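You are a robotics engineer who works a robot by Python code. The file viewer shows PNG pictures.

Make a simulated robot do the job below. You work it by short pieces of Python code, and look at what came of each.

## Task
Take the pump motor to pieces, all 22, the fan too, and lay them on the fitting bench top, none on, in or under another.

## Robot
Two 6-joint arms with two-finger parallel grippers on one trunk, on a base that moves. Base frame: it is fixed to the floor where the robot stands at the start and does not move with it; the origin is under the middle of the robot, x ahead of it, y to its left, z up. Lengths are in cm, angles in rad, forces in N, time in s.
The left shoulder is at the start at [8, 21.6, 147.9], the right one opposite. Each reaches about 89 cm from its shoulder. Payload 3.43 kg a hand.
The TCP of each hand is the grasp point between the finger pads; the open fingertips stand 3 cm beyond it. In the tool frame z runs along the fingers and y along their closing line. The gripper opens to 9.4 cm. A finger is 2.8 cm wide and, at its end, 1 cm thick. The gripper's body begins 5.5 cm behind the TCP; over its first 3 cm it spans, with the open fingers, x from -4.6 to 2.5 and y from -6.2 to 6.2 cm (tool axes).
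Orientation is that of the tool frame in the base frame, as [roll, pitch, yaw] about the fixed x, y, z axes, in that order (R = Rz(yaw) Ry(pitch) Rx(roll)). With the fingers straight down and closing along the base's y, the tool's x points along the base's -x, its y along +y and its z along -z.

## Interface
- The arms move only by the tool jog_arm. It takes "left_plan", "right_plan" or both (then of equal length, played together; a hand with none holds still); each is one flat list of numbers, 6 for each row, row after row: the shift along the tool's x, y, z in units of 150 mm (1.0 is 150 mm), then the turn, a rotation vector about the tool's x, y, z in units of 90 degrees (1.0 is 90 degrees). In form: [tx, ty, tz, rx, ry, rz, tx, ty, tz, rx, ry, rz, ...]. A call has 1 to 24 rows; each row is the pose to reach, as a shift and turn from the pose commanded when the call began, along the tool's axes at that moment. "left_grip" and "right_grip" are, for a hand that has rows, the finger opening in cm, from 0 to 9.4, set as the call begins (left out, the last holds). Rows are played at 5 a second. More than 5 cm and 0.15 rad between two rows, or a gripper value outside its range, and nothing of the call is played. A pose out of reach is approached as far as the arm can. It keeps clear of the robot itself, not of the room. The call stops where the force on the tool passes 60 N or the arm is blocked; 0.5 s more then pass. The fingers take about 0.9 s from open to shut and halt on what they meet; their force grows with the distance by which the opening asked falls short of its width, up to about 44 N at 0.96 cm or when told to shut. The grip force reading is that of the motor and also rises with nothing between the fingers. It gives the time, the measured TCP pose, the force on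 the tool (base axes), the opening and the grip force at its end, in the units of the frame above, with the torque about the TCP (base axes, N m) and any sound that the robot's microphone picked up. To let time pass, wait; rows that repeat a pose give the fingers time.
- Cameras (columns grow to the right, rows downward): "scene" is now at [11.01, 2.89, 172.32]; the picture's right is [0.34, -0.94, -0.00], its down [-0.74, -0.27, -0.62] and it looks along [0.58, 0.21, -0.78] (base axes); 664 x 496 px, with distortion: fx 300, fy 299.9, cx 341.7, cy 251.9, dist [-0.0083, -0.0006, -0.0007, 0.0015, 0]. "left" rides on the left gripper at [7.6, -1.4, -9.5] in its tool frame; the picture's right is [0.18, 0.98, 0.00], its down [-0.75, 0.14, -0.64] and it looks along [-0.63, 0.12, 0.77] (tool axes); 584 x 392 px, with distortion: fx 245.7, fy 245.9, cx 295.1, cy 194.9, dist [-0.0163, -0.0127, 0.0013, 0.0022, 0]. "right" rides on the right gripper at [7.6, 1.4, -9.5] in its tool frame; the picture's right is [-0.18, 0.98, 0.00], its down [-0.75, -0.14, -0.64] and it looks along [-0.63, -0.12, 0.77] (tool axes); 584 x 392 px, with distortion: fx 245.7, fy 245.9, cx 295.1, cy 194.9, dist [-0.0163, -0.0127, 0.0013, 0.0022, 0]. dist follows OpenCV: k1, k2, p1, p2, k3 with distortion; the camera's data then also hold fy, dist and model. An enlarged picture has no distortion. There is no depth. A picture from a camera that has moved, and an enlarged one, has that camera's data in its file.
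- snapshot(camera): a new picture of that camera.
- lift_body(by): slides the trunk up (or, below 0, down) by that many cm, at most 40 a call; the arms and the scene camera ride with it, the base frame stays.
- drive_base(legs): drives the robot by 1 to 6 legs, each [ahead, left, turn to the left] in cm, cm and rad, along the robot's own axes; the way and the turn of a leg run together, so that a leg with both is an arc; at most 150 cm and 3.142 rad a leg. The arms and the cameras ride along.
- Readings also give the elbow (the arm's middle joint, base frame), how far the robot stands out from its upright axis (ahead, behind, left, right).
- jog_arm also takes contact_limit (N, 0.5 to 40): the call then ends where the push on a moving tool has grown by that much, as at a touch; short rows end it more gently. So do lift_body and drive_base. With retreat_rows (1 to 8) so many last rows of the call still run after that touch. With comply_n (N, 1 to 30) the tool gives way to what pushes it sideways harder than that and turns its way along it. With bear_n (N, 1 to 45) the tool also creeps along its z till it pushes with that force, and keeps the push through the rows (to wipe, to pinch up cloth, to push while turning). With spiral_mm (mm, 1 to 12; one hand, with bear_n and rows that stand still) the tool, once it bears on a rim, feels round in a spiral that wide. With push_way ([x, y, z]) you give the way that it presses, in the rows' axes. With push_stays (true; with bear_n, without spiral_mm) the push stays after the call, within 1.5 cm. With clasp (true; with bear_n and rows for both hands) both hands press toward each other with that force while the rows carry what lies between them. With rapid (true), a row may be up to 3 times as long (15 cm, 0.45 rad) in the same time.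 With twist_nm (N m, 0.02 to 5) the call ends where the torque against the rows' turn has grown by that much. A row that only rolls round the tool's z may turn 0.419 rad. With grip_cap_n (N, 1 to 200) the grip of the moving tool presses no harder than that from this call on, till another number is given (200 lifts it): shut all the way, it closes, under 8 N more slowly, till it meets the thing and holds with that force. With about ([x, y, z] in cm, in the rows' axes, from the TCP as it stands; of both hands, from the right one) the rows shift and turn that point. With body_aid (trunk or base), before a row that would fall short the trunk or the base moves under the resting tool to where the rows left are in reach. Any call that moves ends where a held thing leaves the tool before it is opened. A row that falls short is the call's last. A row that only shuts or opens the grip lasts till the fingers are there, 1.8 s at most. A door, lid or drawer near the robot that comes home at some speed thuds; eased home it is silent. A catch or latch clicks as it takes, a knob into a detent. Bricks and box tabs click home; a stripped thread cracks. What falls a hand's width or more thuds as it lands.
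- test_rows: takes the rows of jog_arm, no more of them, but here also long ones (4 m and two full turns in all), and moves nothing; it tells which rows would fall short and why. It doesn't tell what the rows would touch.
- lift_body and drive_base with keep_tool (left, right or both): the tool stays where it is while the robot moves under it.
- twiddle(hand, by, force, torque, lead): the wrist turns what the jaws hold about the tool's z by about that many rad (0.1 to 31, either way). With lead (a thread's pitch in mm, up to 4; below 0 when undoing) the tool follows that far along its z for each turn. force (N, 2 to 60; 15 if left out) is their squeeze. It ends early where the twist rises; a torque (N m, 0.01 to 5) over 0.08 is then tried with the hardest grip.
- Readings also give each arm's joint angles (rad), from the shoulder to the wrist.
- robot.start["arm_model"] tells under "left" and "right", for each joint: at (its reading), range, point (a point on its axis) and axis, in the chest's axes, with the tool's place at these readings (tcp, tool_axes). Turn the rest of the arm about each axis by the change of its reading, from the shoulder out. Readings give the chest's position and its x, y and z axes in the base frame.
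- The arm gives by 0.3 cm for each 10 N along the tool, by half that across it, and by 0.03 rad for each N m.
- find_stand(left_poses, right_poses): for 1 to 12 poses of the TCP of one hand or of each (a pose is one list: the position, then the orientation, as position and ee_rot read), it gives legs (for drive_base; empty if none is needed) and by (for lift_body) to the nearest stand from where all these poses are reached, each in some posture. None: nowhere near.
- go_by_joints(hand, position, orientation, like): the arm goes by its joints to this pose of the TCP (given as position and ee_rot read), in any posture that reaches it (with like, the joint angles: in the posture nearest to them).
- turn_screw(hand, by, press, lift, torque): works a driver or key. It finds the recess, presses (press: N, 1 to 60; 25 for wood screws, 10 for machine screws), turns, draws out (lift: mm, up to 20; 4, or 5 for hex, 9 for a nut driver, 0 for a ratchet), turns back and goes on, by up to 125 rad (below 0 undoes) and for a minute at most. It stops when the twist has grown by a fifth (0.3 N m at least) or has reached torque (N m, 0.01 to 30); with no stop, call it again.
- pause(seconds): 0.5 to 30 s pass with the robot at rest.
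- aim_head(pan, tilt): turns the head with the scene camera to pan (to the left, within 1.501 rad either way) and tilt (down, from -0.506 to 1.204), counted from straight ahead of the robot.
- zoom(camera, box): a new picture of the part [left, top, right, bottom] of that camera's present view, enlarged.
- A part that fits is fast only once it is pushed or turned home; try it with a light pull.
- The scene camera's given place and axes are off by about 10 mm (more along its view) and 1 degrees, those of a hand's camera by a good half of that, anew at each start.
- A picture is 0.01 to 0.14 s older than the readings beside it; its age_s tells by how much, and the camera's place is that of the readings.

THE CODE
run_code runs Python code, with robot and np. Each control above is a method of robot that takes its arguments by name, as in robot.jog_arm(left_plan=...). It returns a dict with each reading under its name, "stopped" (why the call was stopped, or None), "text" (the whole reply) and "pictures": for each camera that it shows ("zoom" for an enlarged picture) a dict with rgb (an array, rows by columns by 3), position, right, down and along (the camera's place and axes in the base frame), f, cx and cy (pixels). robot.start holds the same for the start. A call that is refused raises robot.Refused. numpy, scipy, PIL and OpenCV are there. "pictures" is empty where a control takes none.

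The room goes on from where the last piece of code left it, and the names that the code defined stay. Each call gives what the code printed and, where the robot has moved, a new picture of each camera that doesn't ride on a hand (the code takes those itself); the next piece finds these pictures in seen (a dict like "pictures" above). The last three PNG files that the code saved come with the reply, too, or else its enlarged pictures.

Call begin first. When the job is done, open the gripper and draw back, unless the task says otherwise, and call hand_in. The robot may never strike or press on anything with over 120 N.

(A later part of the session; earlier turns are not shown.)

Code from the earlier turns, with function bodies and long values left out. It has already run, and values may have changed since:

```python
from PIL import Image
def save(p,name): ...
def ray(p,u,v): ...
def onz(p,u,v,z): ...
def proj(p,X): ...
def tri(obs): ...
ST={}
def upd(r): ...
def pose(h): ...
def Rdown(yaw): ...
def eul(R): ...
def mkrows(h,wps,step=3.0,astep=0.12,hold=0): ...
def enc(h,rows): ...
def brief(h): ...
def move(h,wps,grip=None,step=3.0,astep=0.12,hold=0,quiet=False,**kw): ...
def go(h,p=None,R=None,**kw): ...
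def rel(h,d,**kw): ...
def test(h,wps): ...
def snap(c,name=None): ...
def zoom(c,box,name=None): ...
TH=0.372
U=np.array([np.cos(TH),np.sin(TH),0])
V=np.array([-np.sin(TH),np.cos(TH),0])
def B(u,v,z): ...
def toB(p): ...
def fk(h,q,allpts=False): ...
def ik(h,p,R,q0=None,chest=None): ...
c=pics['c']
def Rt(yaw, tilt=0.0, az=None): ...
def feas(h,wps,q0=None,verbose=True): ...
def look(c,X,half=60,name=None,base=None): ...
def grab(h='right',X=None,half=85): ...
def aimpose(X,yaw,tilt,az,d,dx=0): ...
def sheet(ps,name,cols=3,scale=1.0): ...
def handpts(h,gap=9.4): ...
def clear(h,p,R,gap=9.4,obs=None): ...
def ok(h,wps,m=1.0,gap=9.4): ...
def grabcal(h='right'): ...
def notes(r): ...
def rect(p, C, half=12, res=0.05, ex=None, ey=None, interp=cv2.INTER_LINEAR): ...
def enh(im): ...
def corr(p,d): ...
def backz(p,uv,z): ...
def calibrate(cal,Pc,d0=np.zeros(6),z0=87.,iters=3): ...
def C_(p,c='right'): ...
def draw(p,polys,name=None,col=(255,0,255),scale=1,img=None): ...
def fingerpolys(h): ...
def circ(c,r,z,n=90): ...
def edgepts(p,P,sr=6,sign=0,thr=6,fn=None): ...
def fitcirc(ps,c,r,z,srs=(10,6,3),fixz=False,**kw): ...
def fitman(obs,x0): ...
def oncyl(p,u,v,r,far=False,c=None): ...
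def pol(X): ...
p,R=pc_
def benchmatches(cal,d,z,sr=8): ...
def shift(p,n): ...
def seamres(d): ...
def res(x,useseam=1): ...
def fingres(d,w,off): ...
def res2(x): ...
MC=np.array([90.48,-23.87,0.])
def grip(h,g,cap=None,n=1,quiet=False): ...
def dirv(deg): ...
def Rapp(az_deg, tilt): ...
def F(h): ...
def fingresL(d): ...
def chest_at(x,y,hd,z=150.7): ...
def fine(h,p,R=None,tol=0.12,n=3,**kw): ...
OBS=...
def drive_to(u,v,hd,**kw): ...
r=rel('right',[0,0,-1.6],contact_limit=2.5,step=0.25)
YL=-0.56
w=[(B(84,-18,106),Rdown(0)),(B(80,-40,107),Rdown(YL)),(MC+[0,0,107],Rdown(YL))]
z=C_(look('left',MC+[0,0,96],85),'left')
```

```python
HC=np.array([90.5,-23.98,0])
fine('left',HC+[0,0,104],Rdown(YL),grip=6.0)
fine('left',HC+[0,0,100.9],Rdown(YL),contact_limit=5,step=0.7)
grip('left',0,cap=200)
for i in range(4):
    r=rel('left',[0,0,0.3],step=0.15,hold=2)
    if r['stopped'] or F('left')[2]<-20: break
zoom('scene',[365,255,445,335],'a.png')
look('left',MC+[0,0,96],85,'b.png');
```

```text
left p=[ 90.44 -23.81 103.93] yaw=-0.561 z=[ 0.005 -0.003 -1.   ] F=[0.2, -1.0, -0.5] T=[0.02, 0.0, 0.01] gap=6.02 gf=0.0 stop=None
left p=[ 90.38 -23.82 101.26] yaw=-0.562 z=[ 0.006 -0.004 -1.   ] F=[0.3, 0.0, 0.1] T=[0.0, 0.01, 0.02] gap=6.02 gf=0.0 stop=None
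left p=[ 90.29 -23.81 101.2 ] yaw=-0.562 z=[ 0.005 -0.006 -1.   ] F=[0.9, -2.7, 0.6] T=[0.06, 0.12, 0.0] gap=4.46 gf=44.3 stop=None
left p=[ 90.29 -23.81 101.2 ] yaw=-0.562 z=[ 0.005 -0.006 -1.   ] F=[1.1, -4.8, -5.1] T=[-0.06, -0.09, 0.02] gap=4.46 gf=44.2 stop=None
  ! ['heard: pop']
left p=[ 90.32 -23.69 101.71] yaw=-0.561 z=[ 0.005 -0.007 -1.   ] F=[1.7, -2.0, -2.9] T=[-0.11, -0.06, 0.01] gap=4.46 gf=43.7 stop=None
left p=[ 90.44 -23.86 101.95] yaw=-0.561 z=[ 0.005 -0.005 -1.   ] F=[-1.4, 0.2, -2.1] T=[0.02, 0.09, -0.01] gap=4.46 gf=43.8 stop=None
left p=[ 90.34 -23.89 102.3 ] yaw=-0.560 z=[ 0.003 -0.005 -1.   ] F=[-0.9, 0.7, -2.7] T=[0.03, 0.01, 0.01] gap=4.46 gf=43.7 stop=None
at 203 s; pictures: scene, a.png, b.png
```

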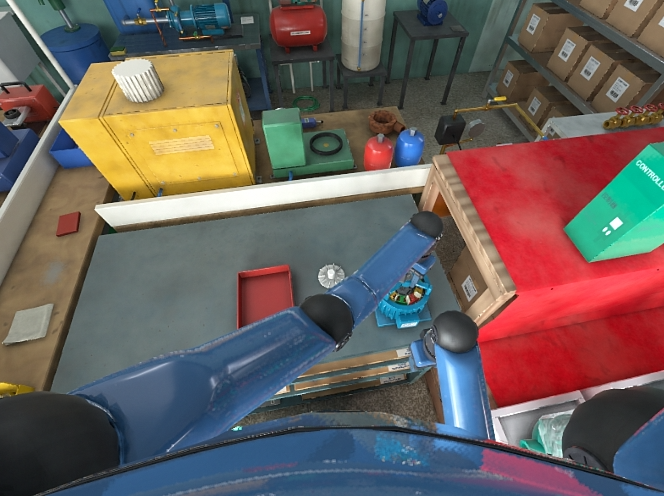

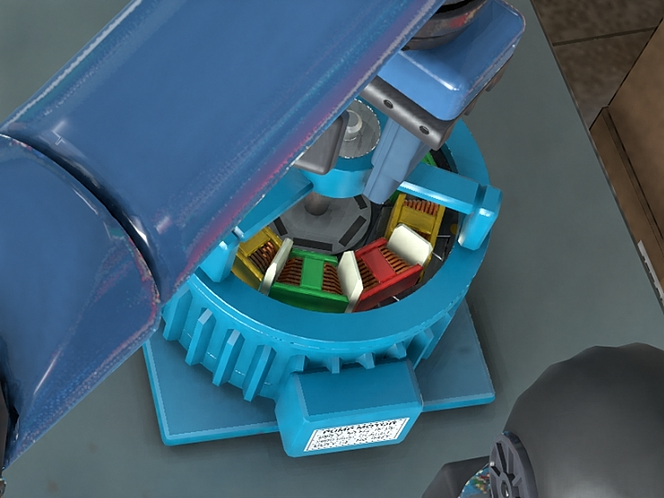

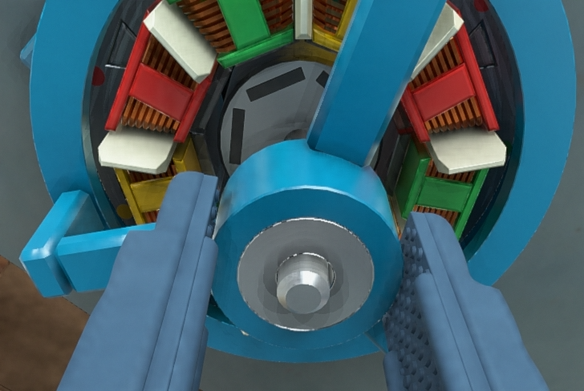

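```python
r=go('left',[90.42,-23.86,107.5],contact_limit=8,step=0.6)
if not r['stopped']: r=go('left',[90.42,-23.86,112.8],step=1.0)
zoom('scene',[360,235,460,335],'a.png')
look('left',MC+[0,0,100],110,'b.png');
```

```text
left p=[ 90.31 -23.86 107.56] yaw=-0.562 z=[ 0.004 -0.005 -1.   ] F=[-0.5, 0.5, -3.1] T=[-0.01, 0.0, -0.02] gap=4.46 gf=43.1 stop=None
left p=[ 90.64 -23.81 112.87] yaw=-0.562 z=[ 0.004 -0.005 -1.   ] F=[0.4, -0.2, -3.7] T=[0.0, 0.01, -0.01] gap=4.46 gf=44.1 stop=None
at 207 s; pictures: scene, a.png, b.png
```

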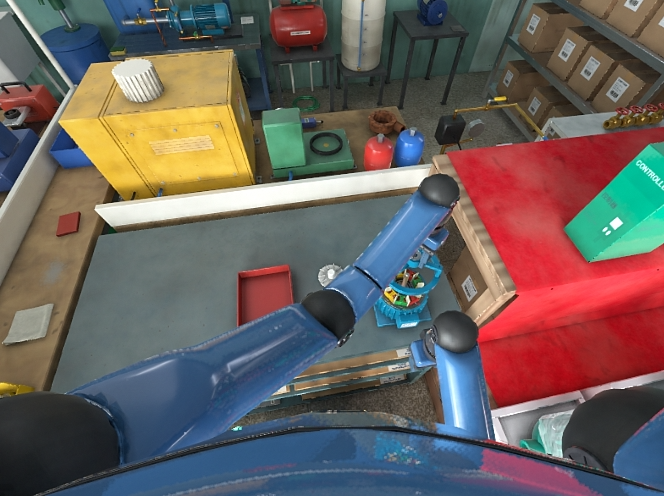

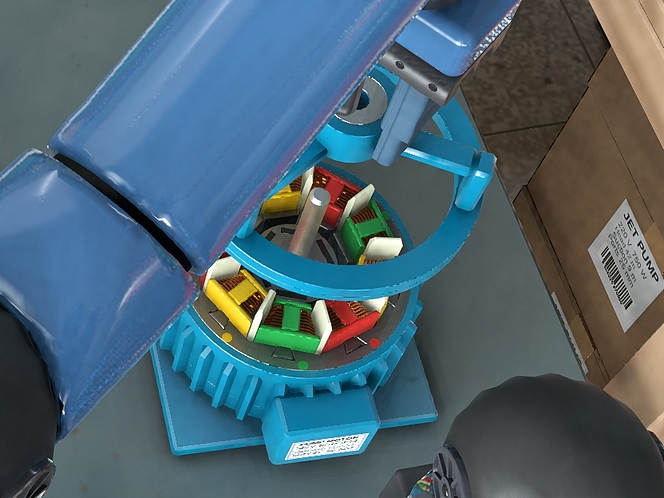

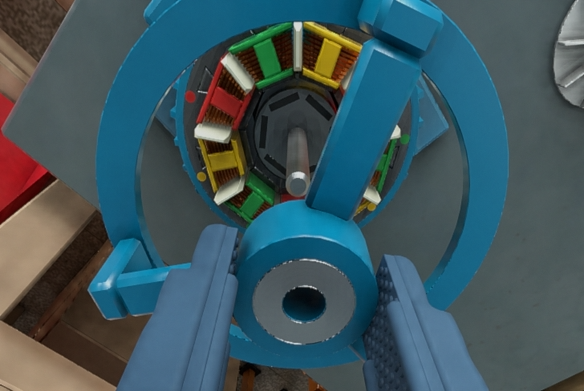

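```python
def shoulder(h):
    cp=np.array(ST['chest position']); cR=np.array(ST['chest axes']).T
    return cp+cR@np.array([7.96,21.56 if h=='left' else -21.56,0])
sL=shoulder('left'); print(sL,toB(sL))
def polL(r,a,z): return np.array([sL[0]+r*np.cos(a),sL[1]+r*np.sin(a),z])
w=[(polL(58,a,z),Rdown(a)) for a,z in [(-0.35,112.8),(-0.1,111),(0.2,108),(0.5,106),(0.8,104),(1.0,102)]]
if ok('left',w,gap=4.5): move('left',w,step=2.5)
upd(robot.lift_body(by=-6)); print(brief('left'),toB(pose('left')[0]))
go('left',polL(58,1.0,94.3),step=1)
r=rel('left',[0,0,-2.5],contact_limit=4,step=0.25)
upd(robot.aim_head(pan=0.5,tilt=0.9))
look('left',pose('left')[0]-[0,0,6],110,'b.png');
```

```text
[ 40.191   7.66  150.731] [ 40.227  -7.473 150.731]
left p=[ 71.45  56.35 102.16] yaw=1.002 z=[ 0.002  0.002 -1.   ] F=[0.7, 0.2, -2.2] T=[0.01, -0.03, -0.04] gap=4.46 gf=44.0 stop=None
left p=[71.33 56.2  96.17] yaw=1.002 z=[ 0.001  0.003 -1.   ] F=[0.2, -0.3, -2.7] T=[-0.01, -0.02, -0.02] gap=4.46 gf=43.6 stop=None [86.879 26.429 96.17 ]
left p=[71.77 56.46 94.36] yaw=1.002 z=[ 0.001  0.003 -1.   ] F=[0.9, -0.4, -3.1] T=[0.03, 0.02, 0.01] gap=4.46 gf=44.3 stop=None
  ! ["stopped in row 6 (left hand): the force on the tool changed by as much as was asked; the commanded pose now lies on the row's line, as far along as the tool got"]
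left p=[71.61 56.58 93.47] yaw=1.002 z=[ 0.002  0.004 -1.   ] F=[-0.3, 1.0, -2.3] T=[-0.01, -0.03, -0.03] gap=4.46 gf=43.7 stop=stopped in row 6 (left hand): the force on the tool changed by as much as was asked; the commanded pose now lies on the row's line, as far along as the tool got
at 220 s; pictures: scene, b.png
```

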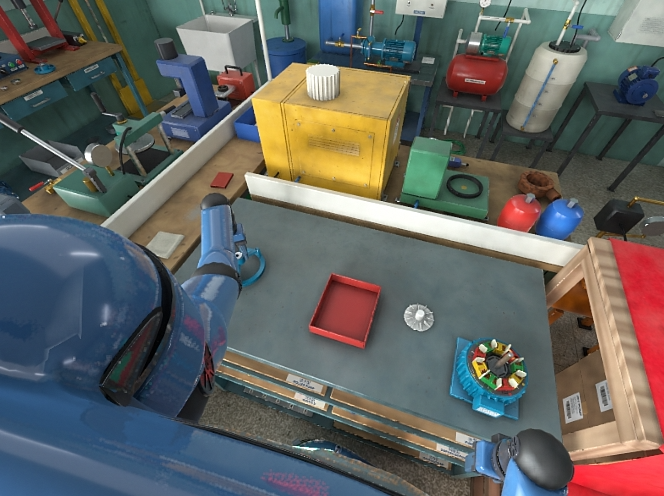

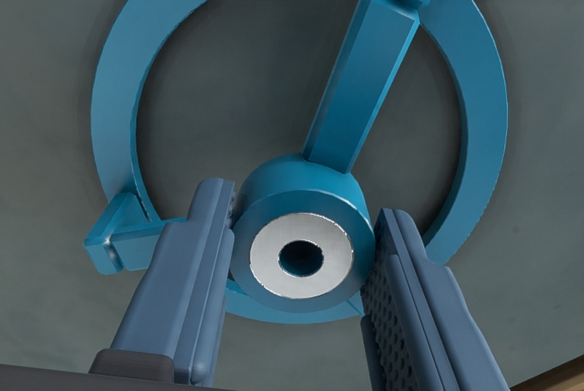

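```python
rel('left',[0,0,-0.12],hold=2)
grip('left',6.5)
rel('left',[0,0,6],step=1.2)
look('left',polL(58,1.0,88),110,'b.png')
BRK=polL(58,1.0,0); OBS.append(('cyl',BRK[:2],8.3,92.0))
upd(robot.lift_body(by=6))
w=[(polL(58,a,z),Rdown(a)) for a,z in [(0.8,106),(0.5,107),(0.2,107),(-0.1,107),(-0.35,108)]]+[(MC+[0,0,108],Rdown(YL))]
if ok('left',w): move('left',w,grip=9.4)
zt=C_(look('left',MC+[0,0,94],75),'left'); draw(zt,[],'a.png',scale=2.5);
```

```text
left p=[71.58 56.55 93.47] yaw=1.002 z=[ 0.003  0.003 -1.   ] F=[1.9, 1.7, -0.4] T=[-0.07, 0.14, -0.03] gap=4.46 gf=43.5 stop=None
left p=[71.55 56.53 93.45] yaw=1.012 z=[ 0.005  0.001 -1.   ] F=[-0.2, -0.2, 0.4] T=[0.01, -0.01, -0.01] gap=6.48 gf=0.0 stop=None
left p=[71.54 56.39 99.49] yaw=1.012 z=[ 0.005  0.001 -1.   ] F=[-0.6, -0.4, 0.1] T=[0.01, -0.03, 0.02] gap=6.48 gf=0.0 stop=None
left p=[ 90.6  -23.97 108.23] yaw=-0.562 z=[ 0.006 -0.002 -1.   ] F=[-0.1, -0.1, -1.0] T=[-0.02, 0.01, -0.01] gap=9.38 gf=0.1 stop=None
at 233 s; pictures: scene, b.png, a.png
```

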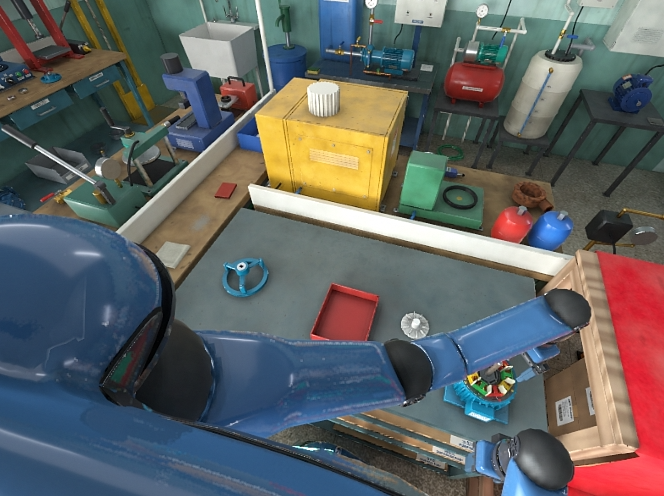

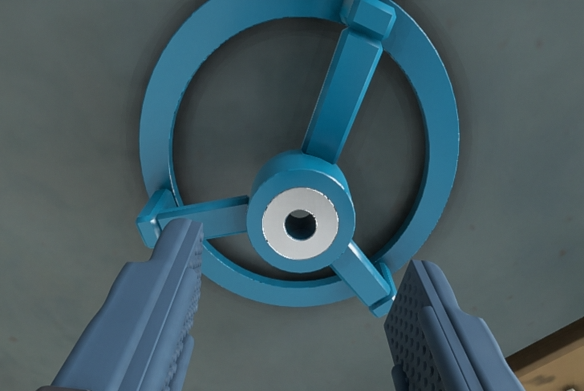

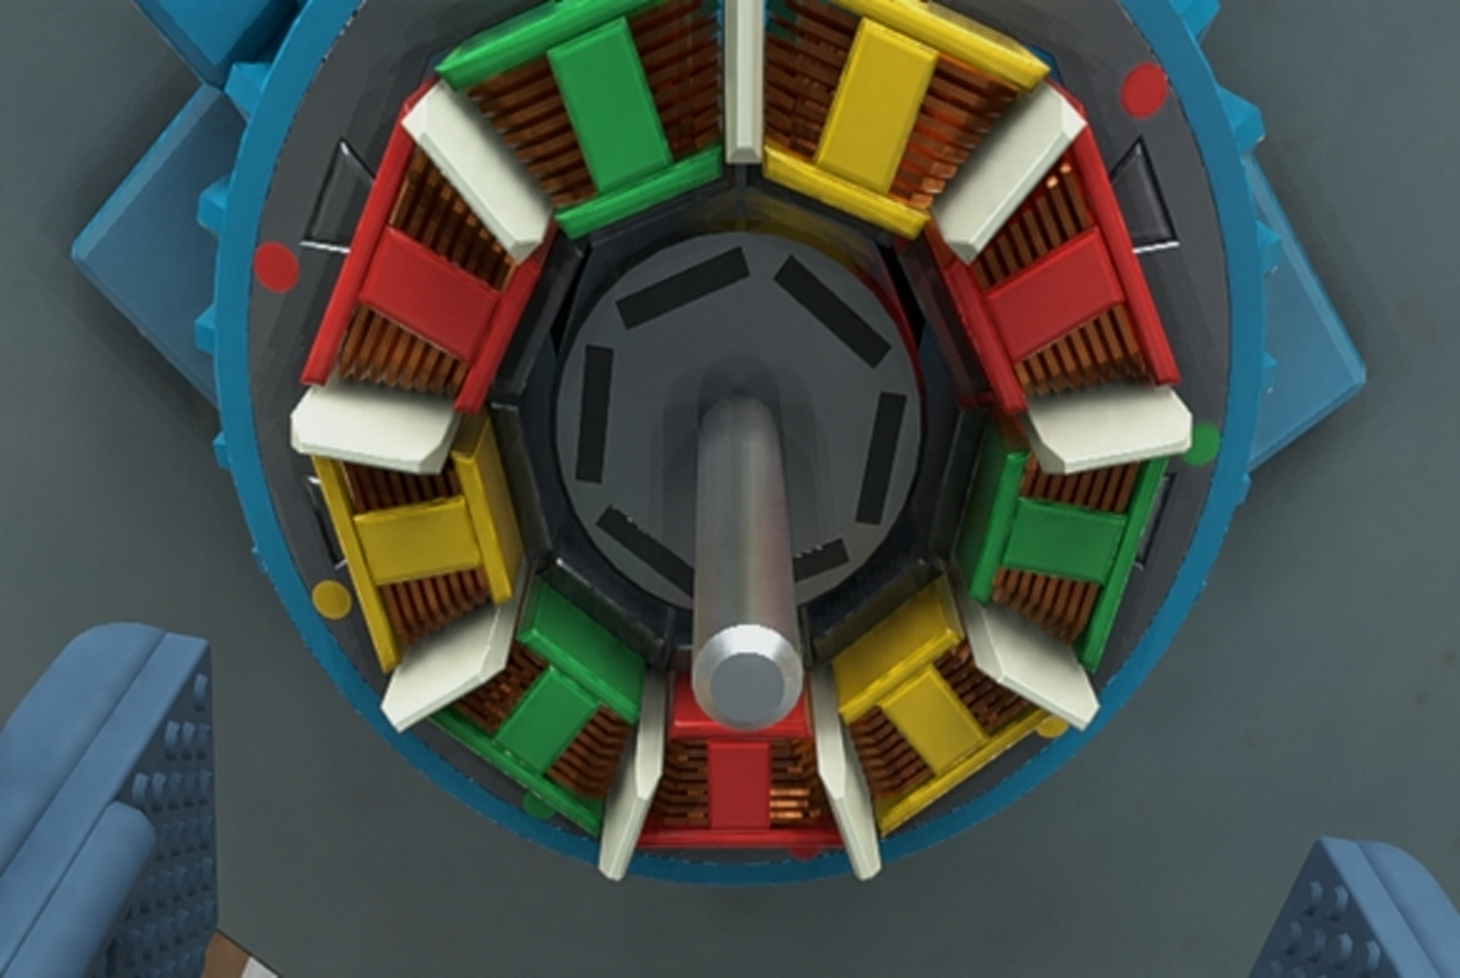

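```python
upd(robot.lift_body(by=-2.0))
x1=fitcirc([zt],MC[:2],0.6,101.65,srs=(12,4,3),fixz=True)
RC=np.array([90.5,-23.95,0])
fine('left',RC+[0,0,106],Rdown(YL),grip=3.0)
fine('left',RC+[0,0,100.6],Rdown(YL),contact_limit=5,step=0.8)
grip('left',0,cap=200)
for i in range(4):
    r=rel('left',[0,0,0.4],step=0.15,hold=2)
    if r['stopped'] or F('left')[2]<-25: break
upd(robot.aim_head(pan=-0.2,tilt=1.0))
look('scene',MC+[0,0,95],42,'a.png')
look('left',MC+[0,0,96],85,'b.png');
```

```text
circle [ 90.414 -23.959   0.575 101.65 ] n 180 med 0.006160141663910934
left p=[ 90.47 -23.92 106.1 ] yaw=-0.562 z=[ 0.006 -0.003 -1.   ] F=[0.4, -0.4, 0.0] T=[-0.01, -0.03, 0.01] gap=2.99 gf=0.0 stop=None
left p=[ 90.52 -24.   100.56] yaw=-0.560 z=[-0.002 -0.004 -1.   ] F=[0.6, -1.1, 0.3] T=[0.0, 0.03, 0.02] gap=2.99 gf=0.0 stop=None
left p=[ 90.54 -24.01 100.52] yaw=-0.558 z=[ 0.    -0.003 -1.   ] F=[0.0, -0.4, -1.0] T=[0.06, -0.14, 0.0] gap=1.16 gf=43.8 stop=None
left p=[ 90.54 -24.01 100.52] yaw=-0.561 z=[-0.    -0.004 -1.   ] F=[0.5, -0.3, -10.2] T=[0.09, -0.11, 0.0] gap=1.16 gf=43.9 stop=None
left p=[ 90.6  -24.09 100.95] yaw=-0.561 z=[-0.001 -0.004 -1.   ] F=[0.1, 0.9, -8.5] T=[0.13, -0.13, -0.02] gap=1.16 gf=44.0 stop=None
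left p=[ 90.61 -24.1  101.26] yaw=-0.561 z=[-0.001 -0.004 -1.   ] F=[1.3, 0.6, -9.3] T=[0.12, -0.11, 0.0] gap=1.16 gf=44.0 stop=None
left p=[ 90.63 -24.   101.76] yaw=-0.561 z=[-0.001 -0.004 -1.   ] F=[1.6, 1.0, -10.2] T=[0.12, -0.06, 0.0] gap=1.16 gf=44.1 stop=None
at 246 s; pictures: scene, a.png, b.png
```

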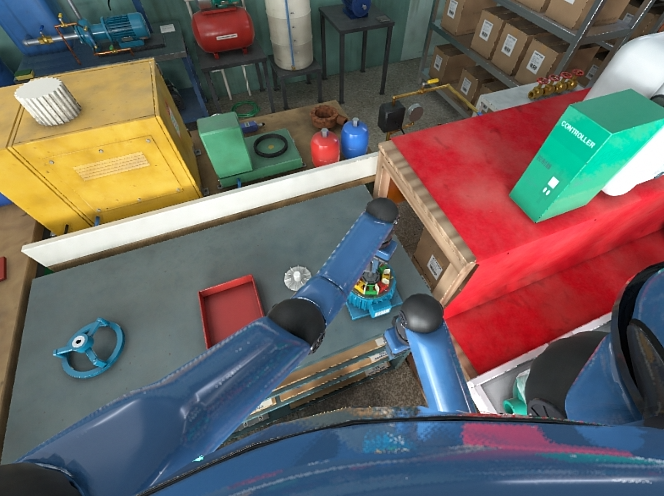

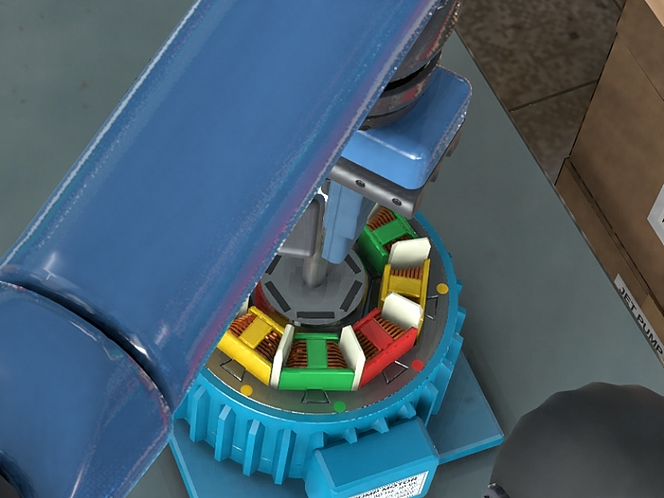

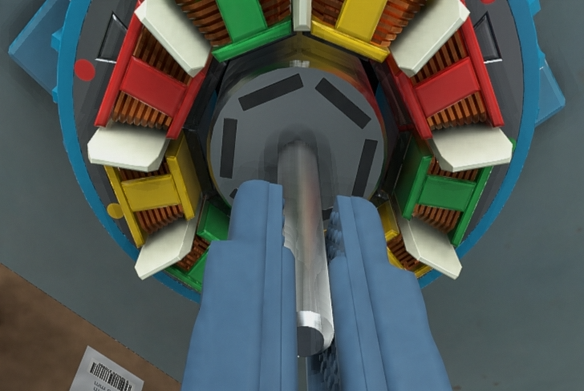

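```python
r=go('left',[90.55,-23.98,108],contact_limit=10,step=0.6)
if not r['stopped']: r=go('left',[90.55,-23.98,113],step=0.8)
w=[(B(54,-50,100),Rapp(10,0.8))]
if ok('right',w): move('right',w,grip=9.4)
zr=C_(look('right',MC+[0,0,102],75))
Image.fromarray(draw(zr,[circ(MC,2.9,z) for z in (100,104)],scale=2)[::-1,::-1]).save('a.png')
look('scene',MC+[0,0,99],50,'b.png');
```

```text
left p=[ 90.51 -24.12 108.36] yaw=-0.560 z=[-0.002 -0.007 -1.   ] F=[0.3, 0.5, -9.6] T=[-0.01, -0.01, 0.01] gap=1.15 gf=43.8 stop=None
left p=[ 90.42 -23.84 112.93] yaw=-0.560 z=[-0.003 -0.006 -1.   ] F=[0.2, -0.8, -9.4] T=[0.0, -0.03, -0.02] gap=1.15 gf=44.0 stop=None
right p=[ 68.19 -27.09 100.03] yaw=0.178 z=[ 0.707  0.123 -0.696] F=[-0.1, -0.7, -0.3] T=[-0.01, 0.03, 0.0] gap=9.38 gf=0.1 stop=None
at 254 s; pictures: scene, a.png, b.png
```

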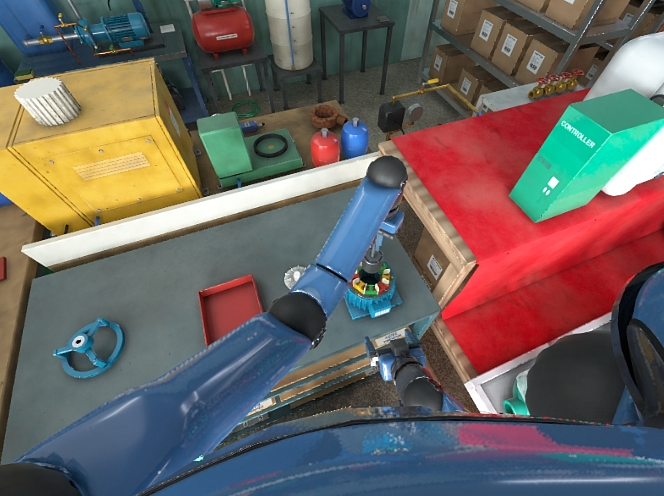

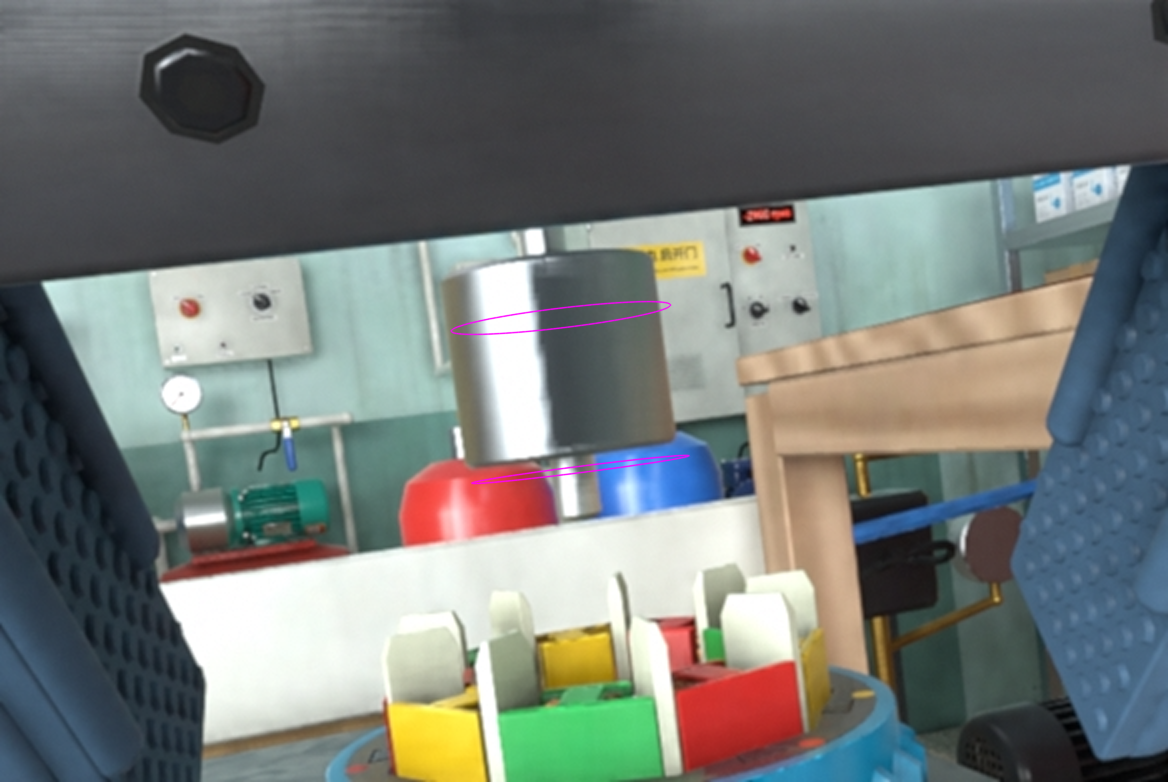

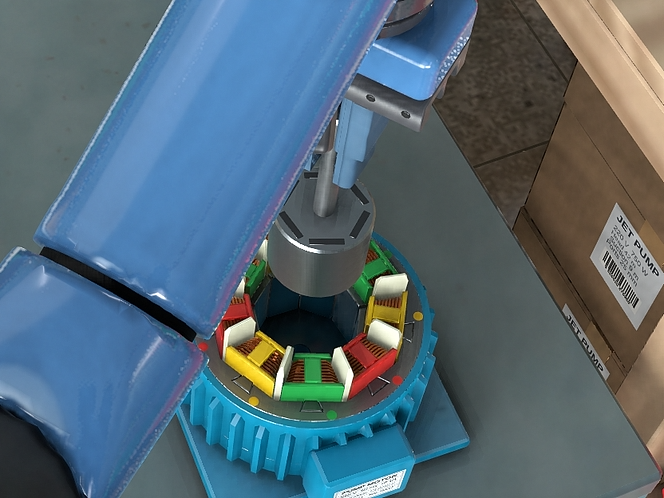

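```python
OBS[0]=('cyl',MC[:2],9.0,96.3); OBS[1]=('cyl',MC[:2],2.4,93)
AZ=30
RR=Rapp(AZ,np.pi/2-0.22)
HP=B(72,-35,95.0)   # body centre at handover
w=[(HP-RR[:,2]*19+[0,0,1],Rapp(AZ,1.0))]
print(toB(w[0][0]))
for d in (18,12,6,0): print(d,ik('right',HP-RR[:,2]*d,RR),clear('right',HP-RR[:,2]*d,RR))
print(ik('left',HP+[0,0,10],Rdown(YL),chest=chest_at(36.6,-15,0.196)))
```

```text
[ 53.671 -37.8   100.146]
18 (array([-1.534, -0.65 ,  0.   ,  1.87 , -1.477, -1.161,  1.861]), np.float64(2.0675110224409458e-14)) 7.730387124030322
12 (array([-1.094, -0.553,  0.   ,  1.787, -1.61 , -0.748,  1.831]), np.float64(6.469532063091365e-14)) 7.120021122521422
6 (array([-0.859, -0.422,  0.   ,  1.673, -1.686, -0.525,  1.831]), np.float64(2.8033643143511888e-14)) 4.410722842893669
0 (array([-0.728, -0.273,  0.   ,  1.525, -1.765, -0.402,  1.873]), np.float64(2.2687236001648465e-14)) 1.6286684563638403
(array([-0.539,  0.218,  0.   ,  1.766,  0.   , -1.984, -0.217]), np.float64(1.7817460878679547e-11))
at 254 s; pictures: none, as the robot has not moved
```

```python
HP=B(77,-31,95.5)
w=[(B(77,-50,99),Rapp(10,0.8))]
upd(robot.lift_body(by=2)); 
go('right',B(54,-48,101),Rapp(20,0.8))
sL=shoulder('left')
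w=[(polL(56,-0.4,112.5),Rdown(YL)),(polL(52,-0.22,108.5),Rdown(YL)),(B(84,-30,106),Rdown(YL)),(HP+[0,0,10.05],Rdown(YL))]
print([toB(p) for p,R in w])
if ok('left',w,gap=1.2): move('left',w,step=2)
for AZ in (25,35,45):
    RR=Rapp(AZ,np.pi/2-0.25)
    w=[(HP-RR[:,2]*d,RR) for d in (14,7,0)]
    print(AZ,[round(clear('right',p,R),1) for p,R in w]); feas('right',w); test('right',w)
```

```text
right p=[ 67.73 -25.03 100.98] yaw=0.347 z=[ 0.672  0.252 -0.697] F=[0.5, 0.0, -0.7] T=[-0.02, 0.02, -0.01] gap=9.38 gf=0.0 stop=None
[array([ 80.336, -46.659, 112.5  ]), array([ 83.362, -36.612, 108.5  ]), array([ 84., -30., 106.]), array([ 77.  , -31.  , 105.55])]
left p=[ 82.93  -0.93 105.6 ] yaw=-0.559 z=[-0.003  0.003 -1.   ] F=[0.6, -0.3, -9.4] T=[0.0, -0.03, 0.01] gap=1.15 gf=44.0 stop=None
25 [np.float64(7.6), np.float64(4.2), np.float64(2.5)]
feas worst 0.00 q [-0.798 -0.066  0.     1.306 -1.635 -0.543  1.799]
right hand would fall short: row 1 (row 1: the arm would meet the robot's body; short by 8.1 cm and 0.244 rad; another posture of the arm reaches the last pose; with body_aid the robot looks for a place from which the rows are in reach)
35 [np.float64(6.8), np.float64(4.2), np.float64(2.5)]
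feas worst 0.00 q [-0.69  -0.105  0.     1.346 -1.821 -0.279  1.901]
every row is in reach
45 [np.float64(6.1), np.float64(4.2), np.float64(2.5)]
feas worst 0.00 q [-0.57  -0.118  0.     1.358 -0.188  0.082  0.183]
right hand would fall short: row 1 (row 1: the arm can't take that pose from this posture; short by 1.6 cm and 0.07 rad; another posture of the arm reaches the last pose; with body_aid the robot looks for a place from which the rows are in reach)
at 261 s; pictures: scene
```

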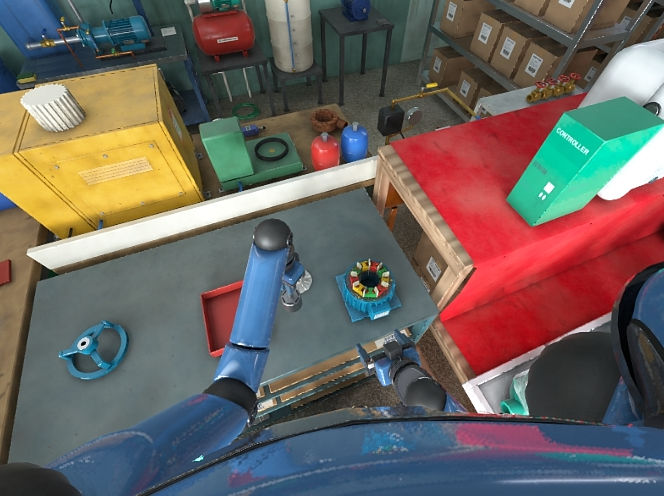

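```python
AZ=34; RR=Rapp(AZ,np.pi/2-0.27)
pL,RLm=pose('left'); BC=pL+RLm[:,2]*10.05; print(BC)
w=[(BC-RR[:,2]*14+[0,0,0.4],Rapp(AZ,1.0)),(BC-RR[:,2]*9+[0,0,0.4],RR)]
test('right',w)
if ok('right',w): move('right',w,step=2,astep=0.08)
print(ST['right_joint angles'])
zr=C_(look('right',BC,85))
Image.fromarray(draw(zr,[circ(BC,2.8,BC[2]+z) for z in (-2.5,2.5)],scale=2)[::-1,::-1]).save('a.png')
```

```text
[82.899 -0.904 95.55 ]
every row is in reach
right p=[75.58 -5.86 98.43] yaw=0.601 z=[ 0.798  0.536 -0.276] F=[0.0, -0.1, -0.5] T=[0.01, 0.02, 0.0] gap=9.38 gf=0.0 stop=None
[-0.841, -0.356, 0.0, 1.674, -1.452, -0.435, 1.569]
at 264 s; pictures: scene, a.png
```

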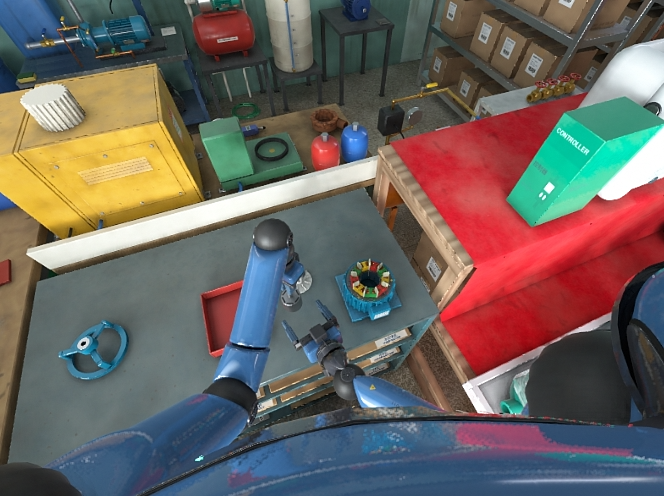

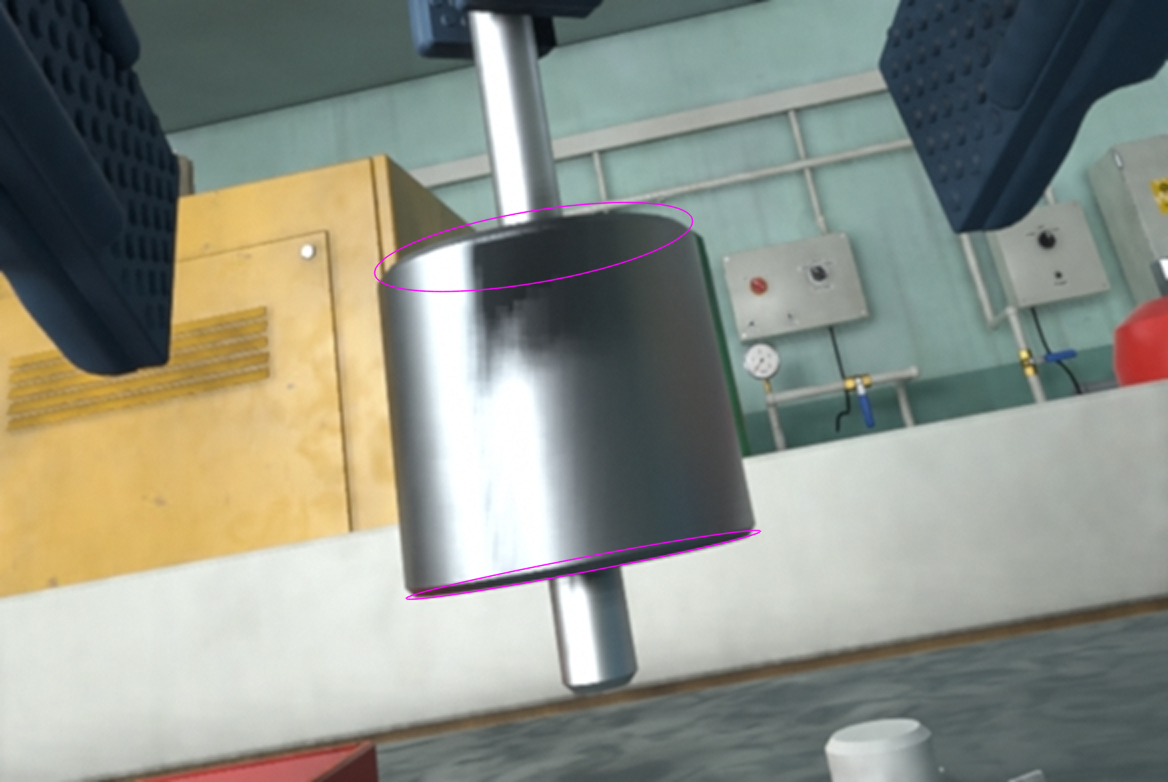

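```python
r=fine('right',BC-RR[:,2]*1.0+[0,0,0.3],RR,contact_limit=5,step=0.8)
if not r['stopped']:
    grip('right',0,cap=200); print(brief('left'))
    look('scene',BC,35,'a.png')
    if 5.0<ST['right_finger_gap']<5.8 and ST['right_grip_force']>35:
        pR0,RR0=pose('right'); BCt=RR0.T@(BC-pR0); AXt=RR0.T@(-pose('left')[1][:,2]); print(BCt,AXt)
        grip('left',0,cap=8,n=2); grip('left',5.0,cap=200); print(brief('right'))
        look('scene',BC,35,'b.png')
```

```text
right p=[82.24 -1.57 96.18] yaw=0.585 z=[ 0.799  0.539 -0.267] F=[-0.2, -0.2, -0.5] T=[0.01, 0.01, -0.03] gap=9.38 gf=0.1 stop=None
right p=[82.26 -1.31 96.07] yaw=0.598 z=[ 0.796  0.541 -0.27 ] F=[-2.1, 2.2, 0.3] T=[-0.06, -0.09, 0.01] gap=5.99 gf=43.8 stop=None
left p=[ 82.99  -1.05 105.51] yaw=-0.558 z=[ 0.    -0.003 -1.   ] F=[1.6, -2.3, -9.1] T=[-0.18, -0.15, 0.03] gap=1.15 gf=43.9 stop=None
at 271 s; pictures: scene, a.png
```

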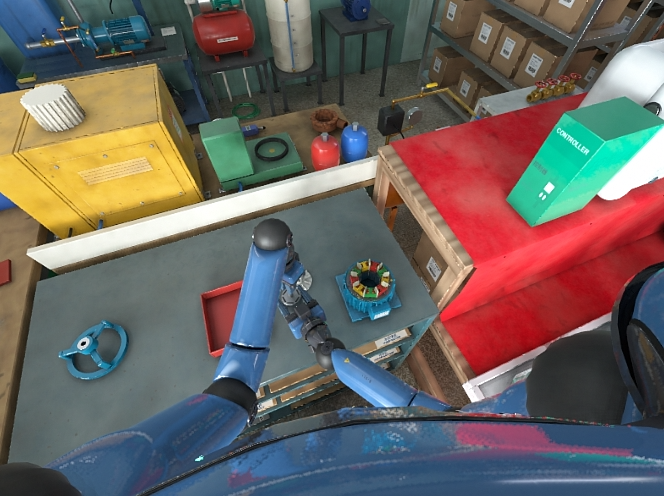

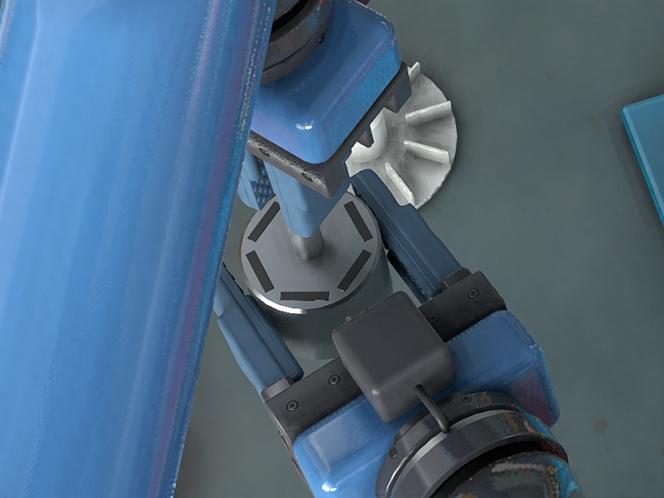

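```python
grip('right',0,n=4)
zr=C_(look('right',BC,110))
Image.fromarray(draw(zr,[circ(BC,2.8,BC[2]+z) for z in (-2.5,2.5)]+fingerpolys('right'),scale=2)[::-1,::-1]).save('a.png')
zl=C_(look('left',BC,70),'left'); draw(zl,[circ(BC,2.8,BC[2]+2.4)]+fingerpolys('right'),'b.png',scale=2);
```

```text
right p=[82.26 -1.32 96.07] yaw=0.598 z=[ 0.796  0.541 -0.27 ] F=[-2.6, 1.9, -0.3] T=[-0.03, -0.09, -0.05] gap=5.99 gf=44.2 stop=None
at 272 s; pictures: scene, a.png, b.png
```

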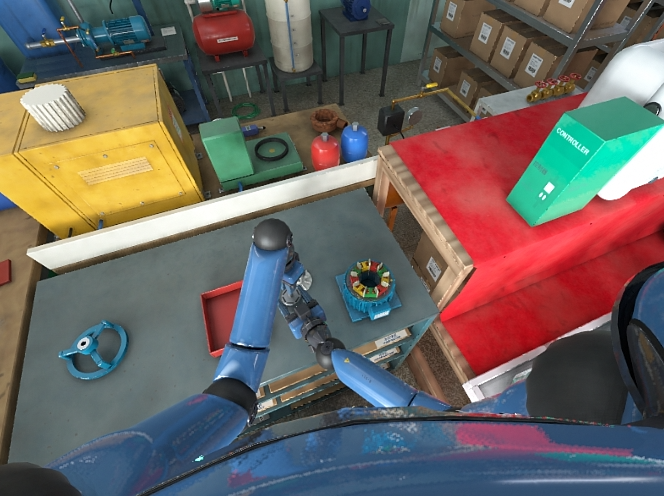

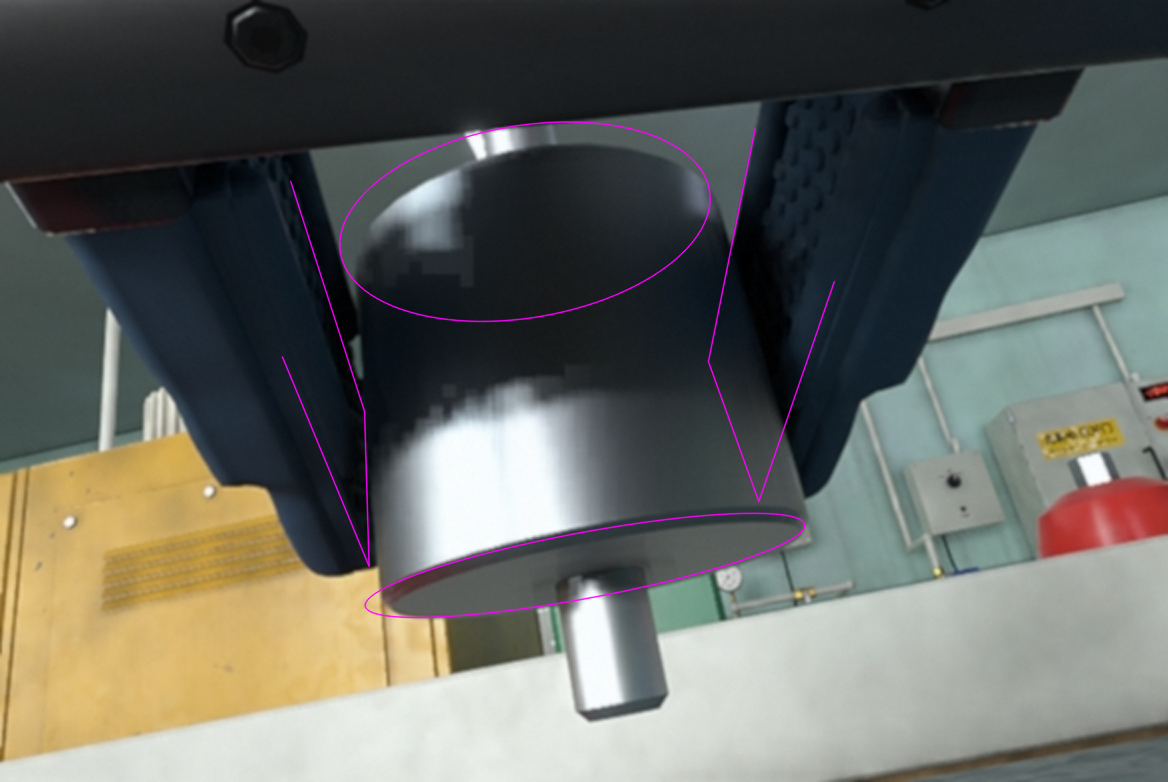

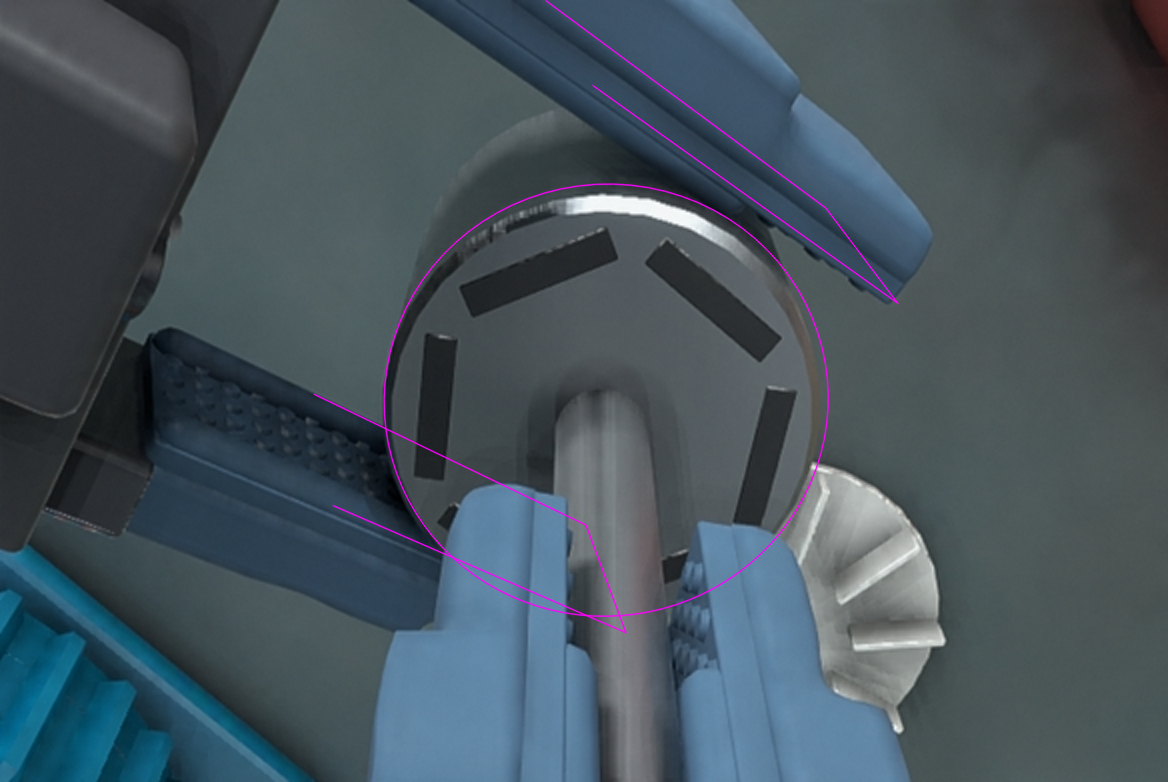

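```python
pR0,RR0=pose('right'); BCt=RR0.T@(BC-[0,0,0.08]-pR0); AXt=RR0.T@(-pose('left')[1][:,2]); print(BCt,AXt)
grip('left',0,cap=8,n=3); print(brief('right'))
grip('left',0,cap=3,n=3); print(brief('right'))
if ST['right_finger_gap']>5.4:
    grip('left',5.0,cap=200); print(brief('right'))
    look('scene',BC,35,'b.png')
```

```text
[ 0.371 -0.015  0.896] [-0.963  0.003 -0.269]
left p=[ 83.03  -1.01 105.59] yaw=-0.558 z=[ 0.003 -0.    -1.   ] F=[2.1, -1.8, -8.5] T=[-0.14, -0.05, 0.04] gap=1.17 gf=10.0 stop=None
right p=[82.25 -1.35 96.07] yaw=0.605 z=[ 0.798  0.54  -0.268] F=[-2.6, 1.7, 0.1] T=[-0.05, -0.15, -0.02] gap=5.99 gf=43.6 stop=None
left p=[ 82.9   -1.01 105.69] yaw=-0.558 z=[-0.006 -0.003 -1.   ] F=[0.0, -1.8, -4.8] T=[-0.06, -0.01, 0.0] gap=1.19 gf=4.8 stop=None
right p=[82.28 -1.45 95.99] yaw=0.611 z=[ 0.796  0.54  -0.273] F=[-2.0, 2.7, 0.7] T=[-0.15, -0.09, -0.01] gap=5.99 gf=43.5 stop=None
left p=[ 82.91  -0.98 105.71] yaw=-0.557 z=[-0.007 -0.002 -1.   ] F=[0.5, 0.7, 0.0] T=[-0.03, -0.01, -0.01] gap=4.98 gf=0.1 stop=None
right p=[82.3  -1.48 95.97] yaw=0.591 z=[ 0.795  0.541 -0.275] F=[-0.5, -0.3, -4.0] T=[-0.06, 0.06, 0.0] gap=5.99 gf=43.7 stop=None
at 275 s; pictures: scene, b.png
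```

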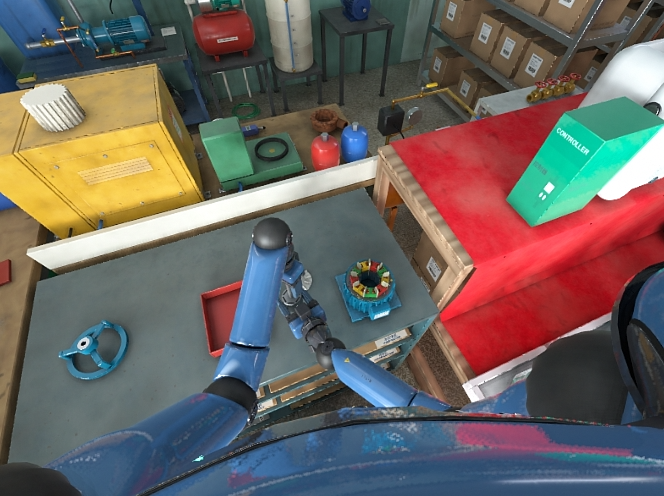

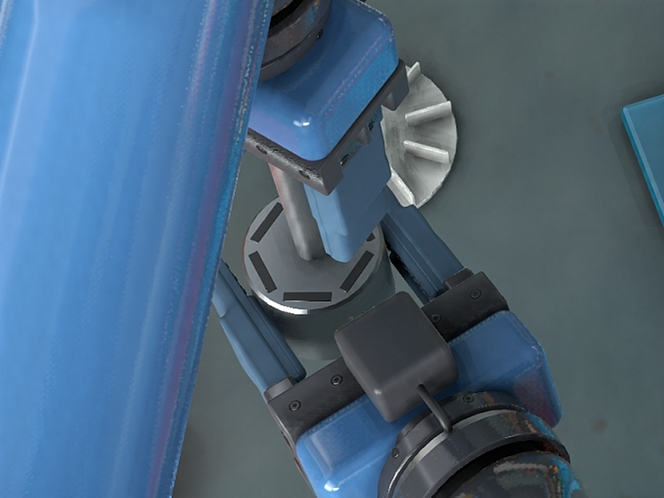

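```python
pL=pose('left')[0]
w=[(pL+dirv(148)*8-[0,0,0.5],None),(B(70,-2,104),Rdown(0.1))]
if ok('left',w,gap=5): move('left',w,step=2); print(brief('right'))
def R_align(a_tool,b_tool,a_w,b_w):
    def fr(a,b):
        a=a/np.linalg.norm(a); b=b-a*(a@b); b/=np.linalg.norm(b); return np.stack([a,b,np.cross(a,b)],1)
    return fr(np.array(a_w,float),np.array(b_w,float))@fr(np.array(a_tool,float),np.array(b_tool,float)).T
RF=R_align(AXt,[0,1,0],U,V); print(RF[:,2])
P1=B(69,-31,96)
w=[(B(74,-31,97)-Rapp(30,0.9)@BCt,Rapp(30,0.9)),(P1-RF@BCt,RF),(B(69,-31,90)-RF@BCt,RF)]
if ok('right',w,gap=6): move('right',w,step=1.5,astep=0.07)
look('scene',B(72,-31,90),35,'b.png')
p,R=pose('right'); c=p+R@BCt; ax=R@AXt
def ring(c,ax,r,n=60):
    e1=np.cross(ax,[0.3,0.5,0.8]);e1/=np.linalg.norm(e1);e2=np.cross(ax,e1);a=np.linspace(0,2*np.pi,n)
    return c+r*(np.cos(a)[:,None]*e1+np.sin(a)[:,None]*e2)
draw(C_(look('right',c,110)),[ring(c-ax*2.4,ax,2.8),ring(c-ax*4.05,ax,0.6)],'a.png',scale=2);
```

```text
not ok: clear 12.4 feas False
[-0.251 -0.097 -0.963]
  ! ['right hand out of reach, approached as far as the arm can: row 17 (row 17: the arm would meet the other arm; short by 0.3 cm and 0.105 rad)']
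Traceback (most recent call last):
  File "code56", line 12, in <module>
    if ok('right',w,gap=6): move('right',w,step=1.5,astep=0.07)
                            ~~~~^^^^^^^^^^^^^^^^^^^^^^^^^^^^^^^
  File "code5", line 43, in move
    r=upd(robot.jog_arm(**a,**kw))
          ~~~~~~~~~~~~~^^^^^^^^^^
Refused: row 1 steps farther than a row can; nothing moved
at 278 s; pictures: scene
```

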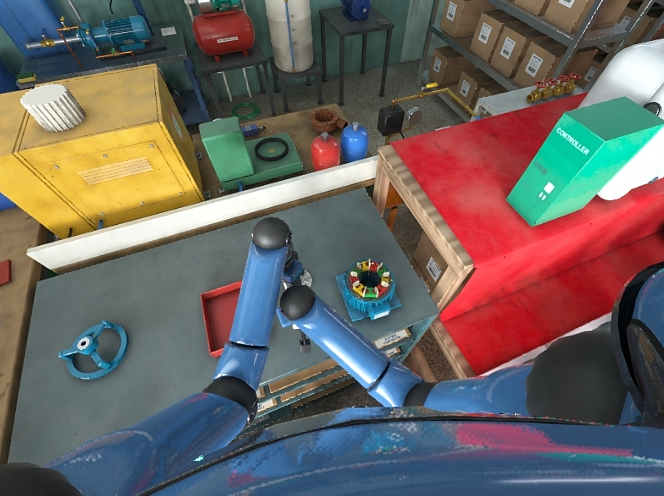

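```python
upd(robot.pause(seconds=0.5)); print(brief('right')); print(brief('left'))
def ring(c,ax,r,n=60):
    e1=np.cross(ax,[0.3,0.5,0.8]);e1/=np.linalg.norm(e1);e2=np.cross(ax,e1);a=np.linspace(0,2*np.pi,n)
    return c+r*(np.cos(a)[:,None]*e1+np.sin(a)[:,None]*e2)
p,R=pose('right'); c=p+R@BCt; ax=R@AXt; print(toB(c),ax)
rp=[ring(c-ax*2.4,ax,2.8),ring(c-ax*4.05,ax,0.6),ring(c+ax*2.4,ax,2.8),ring(c+ax*11.2,ax,0.6)]
draw(C_(look('right',c,110)),rp,'a.png',scale=1.5)
draw(C_(snap('left'),'left'),rp,'b.png',scale=1.5);
```

```text
right p=[77.39 -2.98 97.49] yaw=0.425 z=[ 0.242  0.134 -0.961] F=[-11.3, -5.8, -6.8] T=[0.52, -0.94, -0.19] gap=5.99 gf=43.7 stop=None
left p=[ 83.32  -0.8  105.76] yaw=-0.554 z=[-0.001  0.002 -1.   ] F=[10.3, 5.8, -3.5] T=[0.1, -0.15, 0.09] gap=4.84 gf=0.1 stop=None
[ 70.904 -30.906  96.526] [0.777 0.348 0.525]
at 279 s; pictures: scene, a.png, b.png
```

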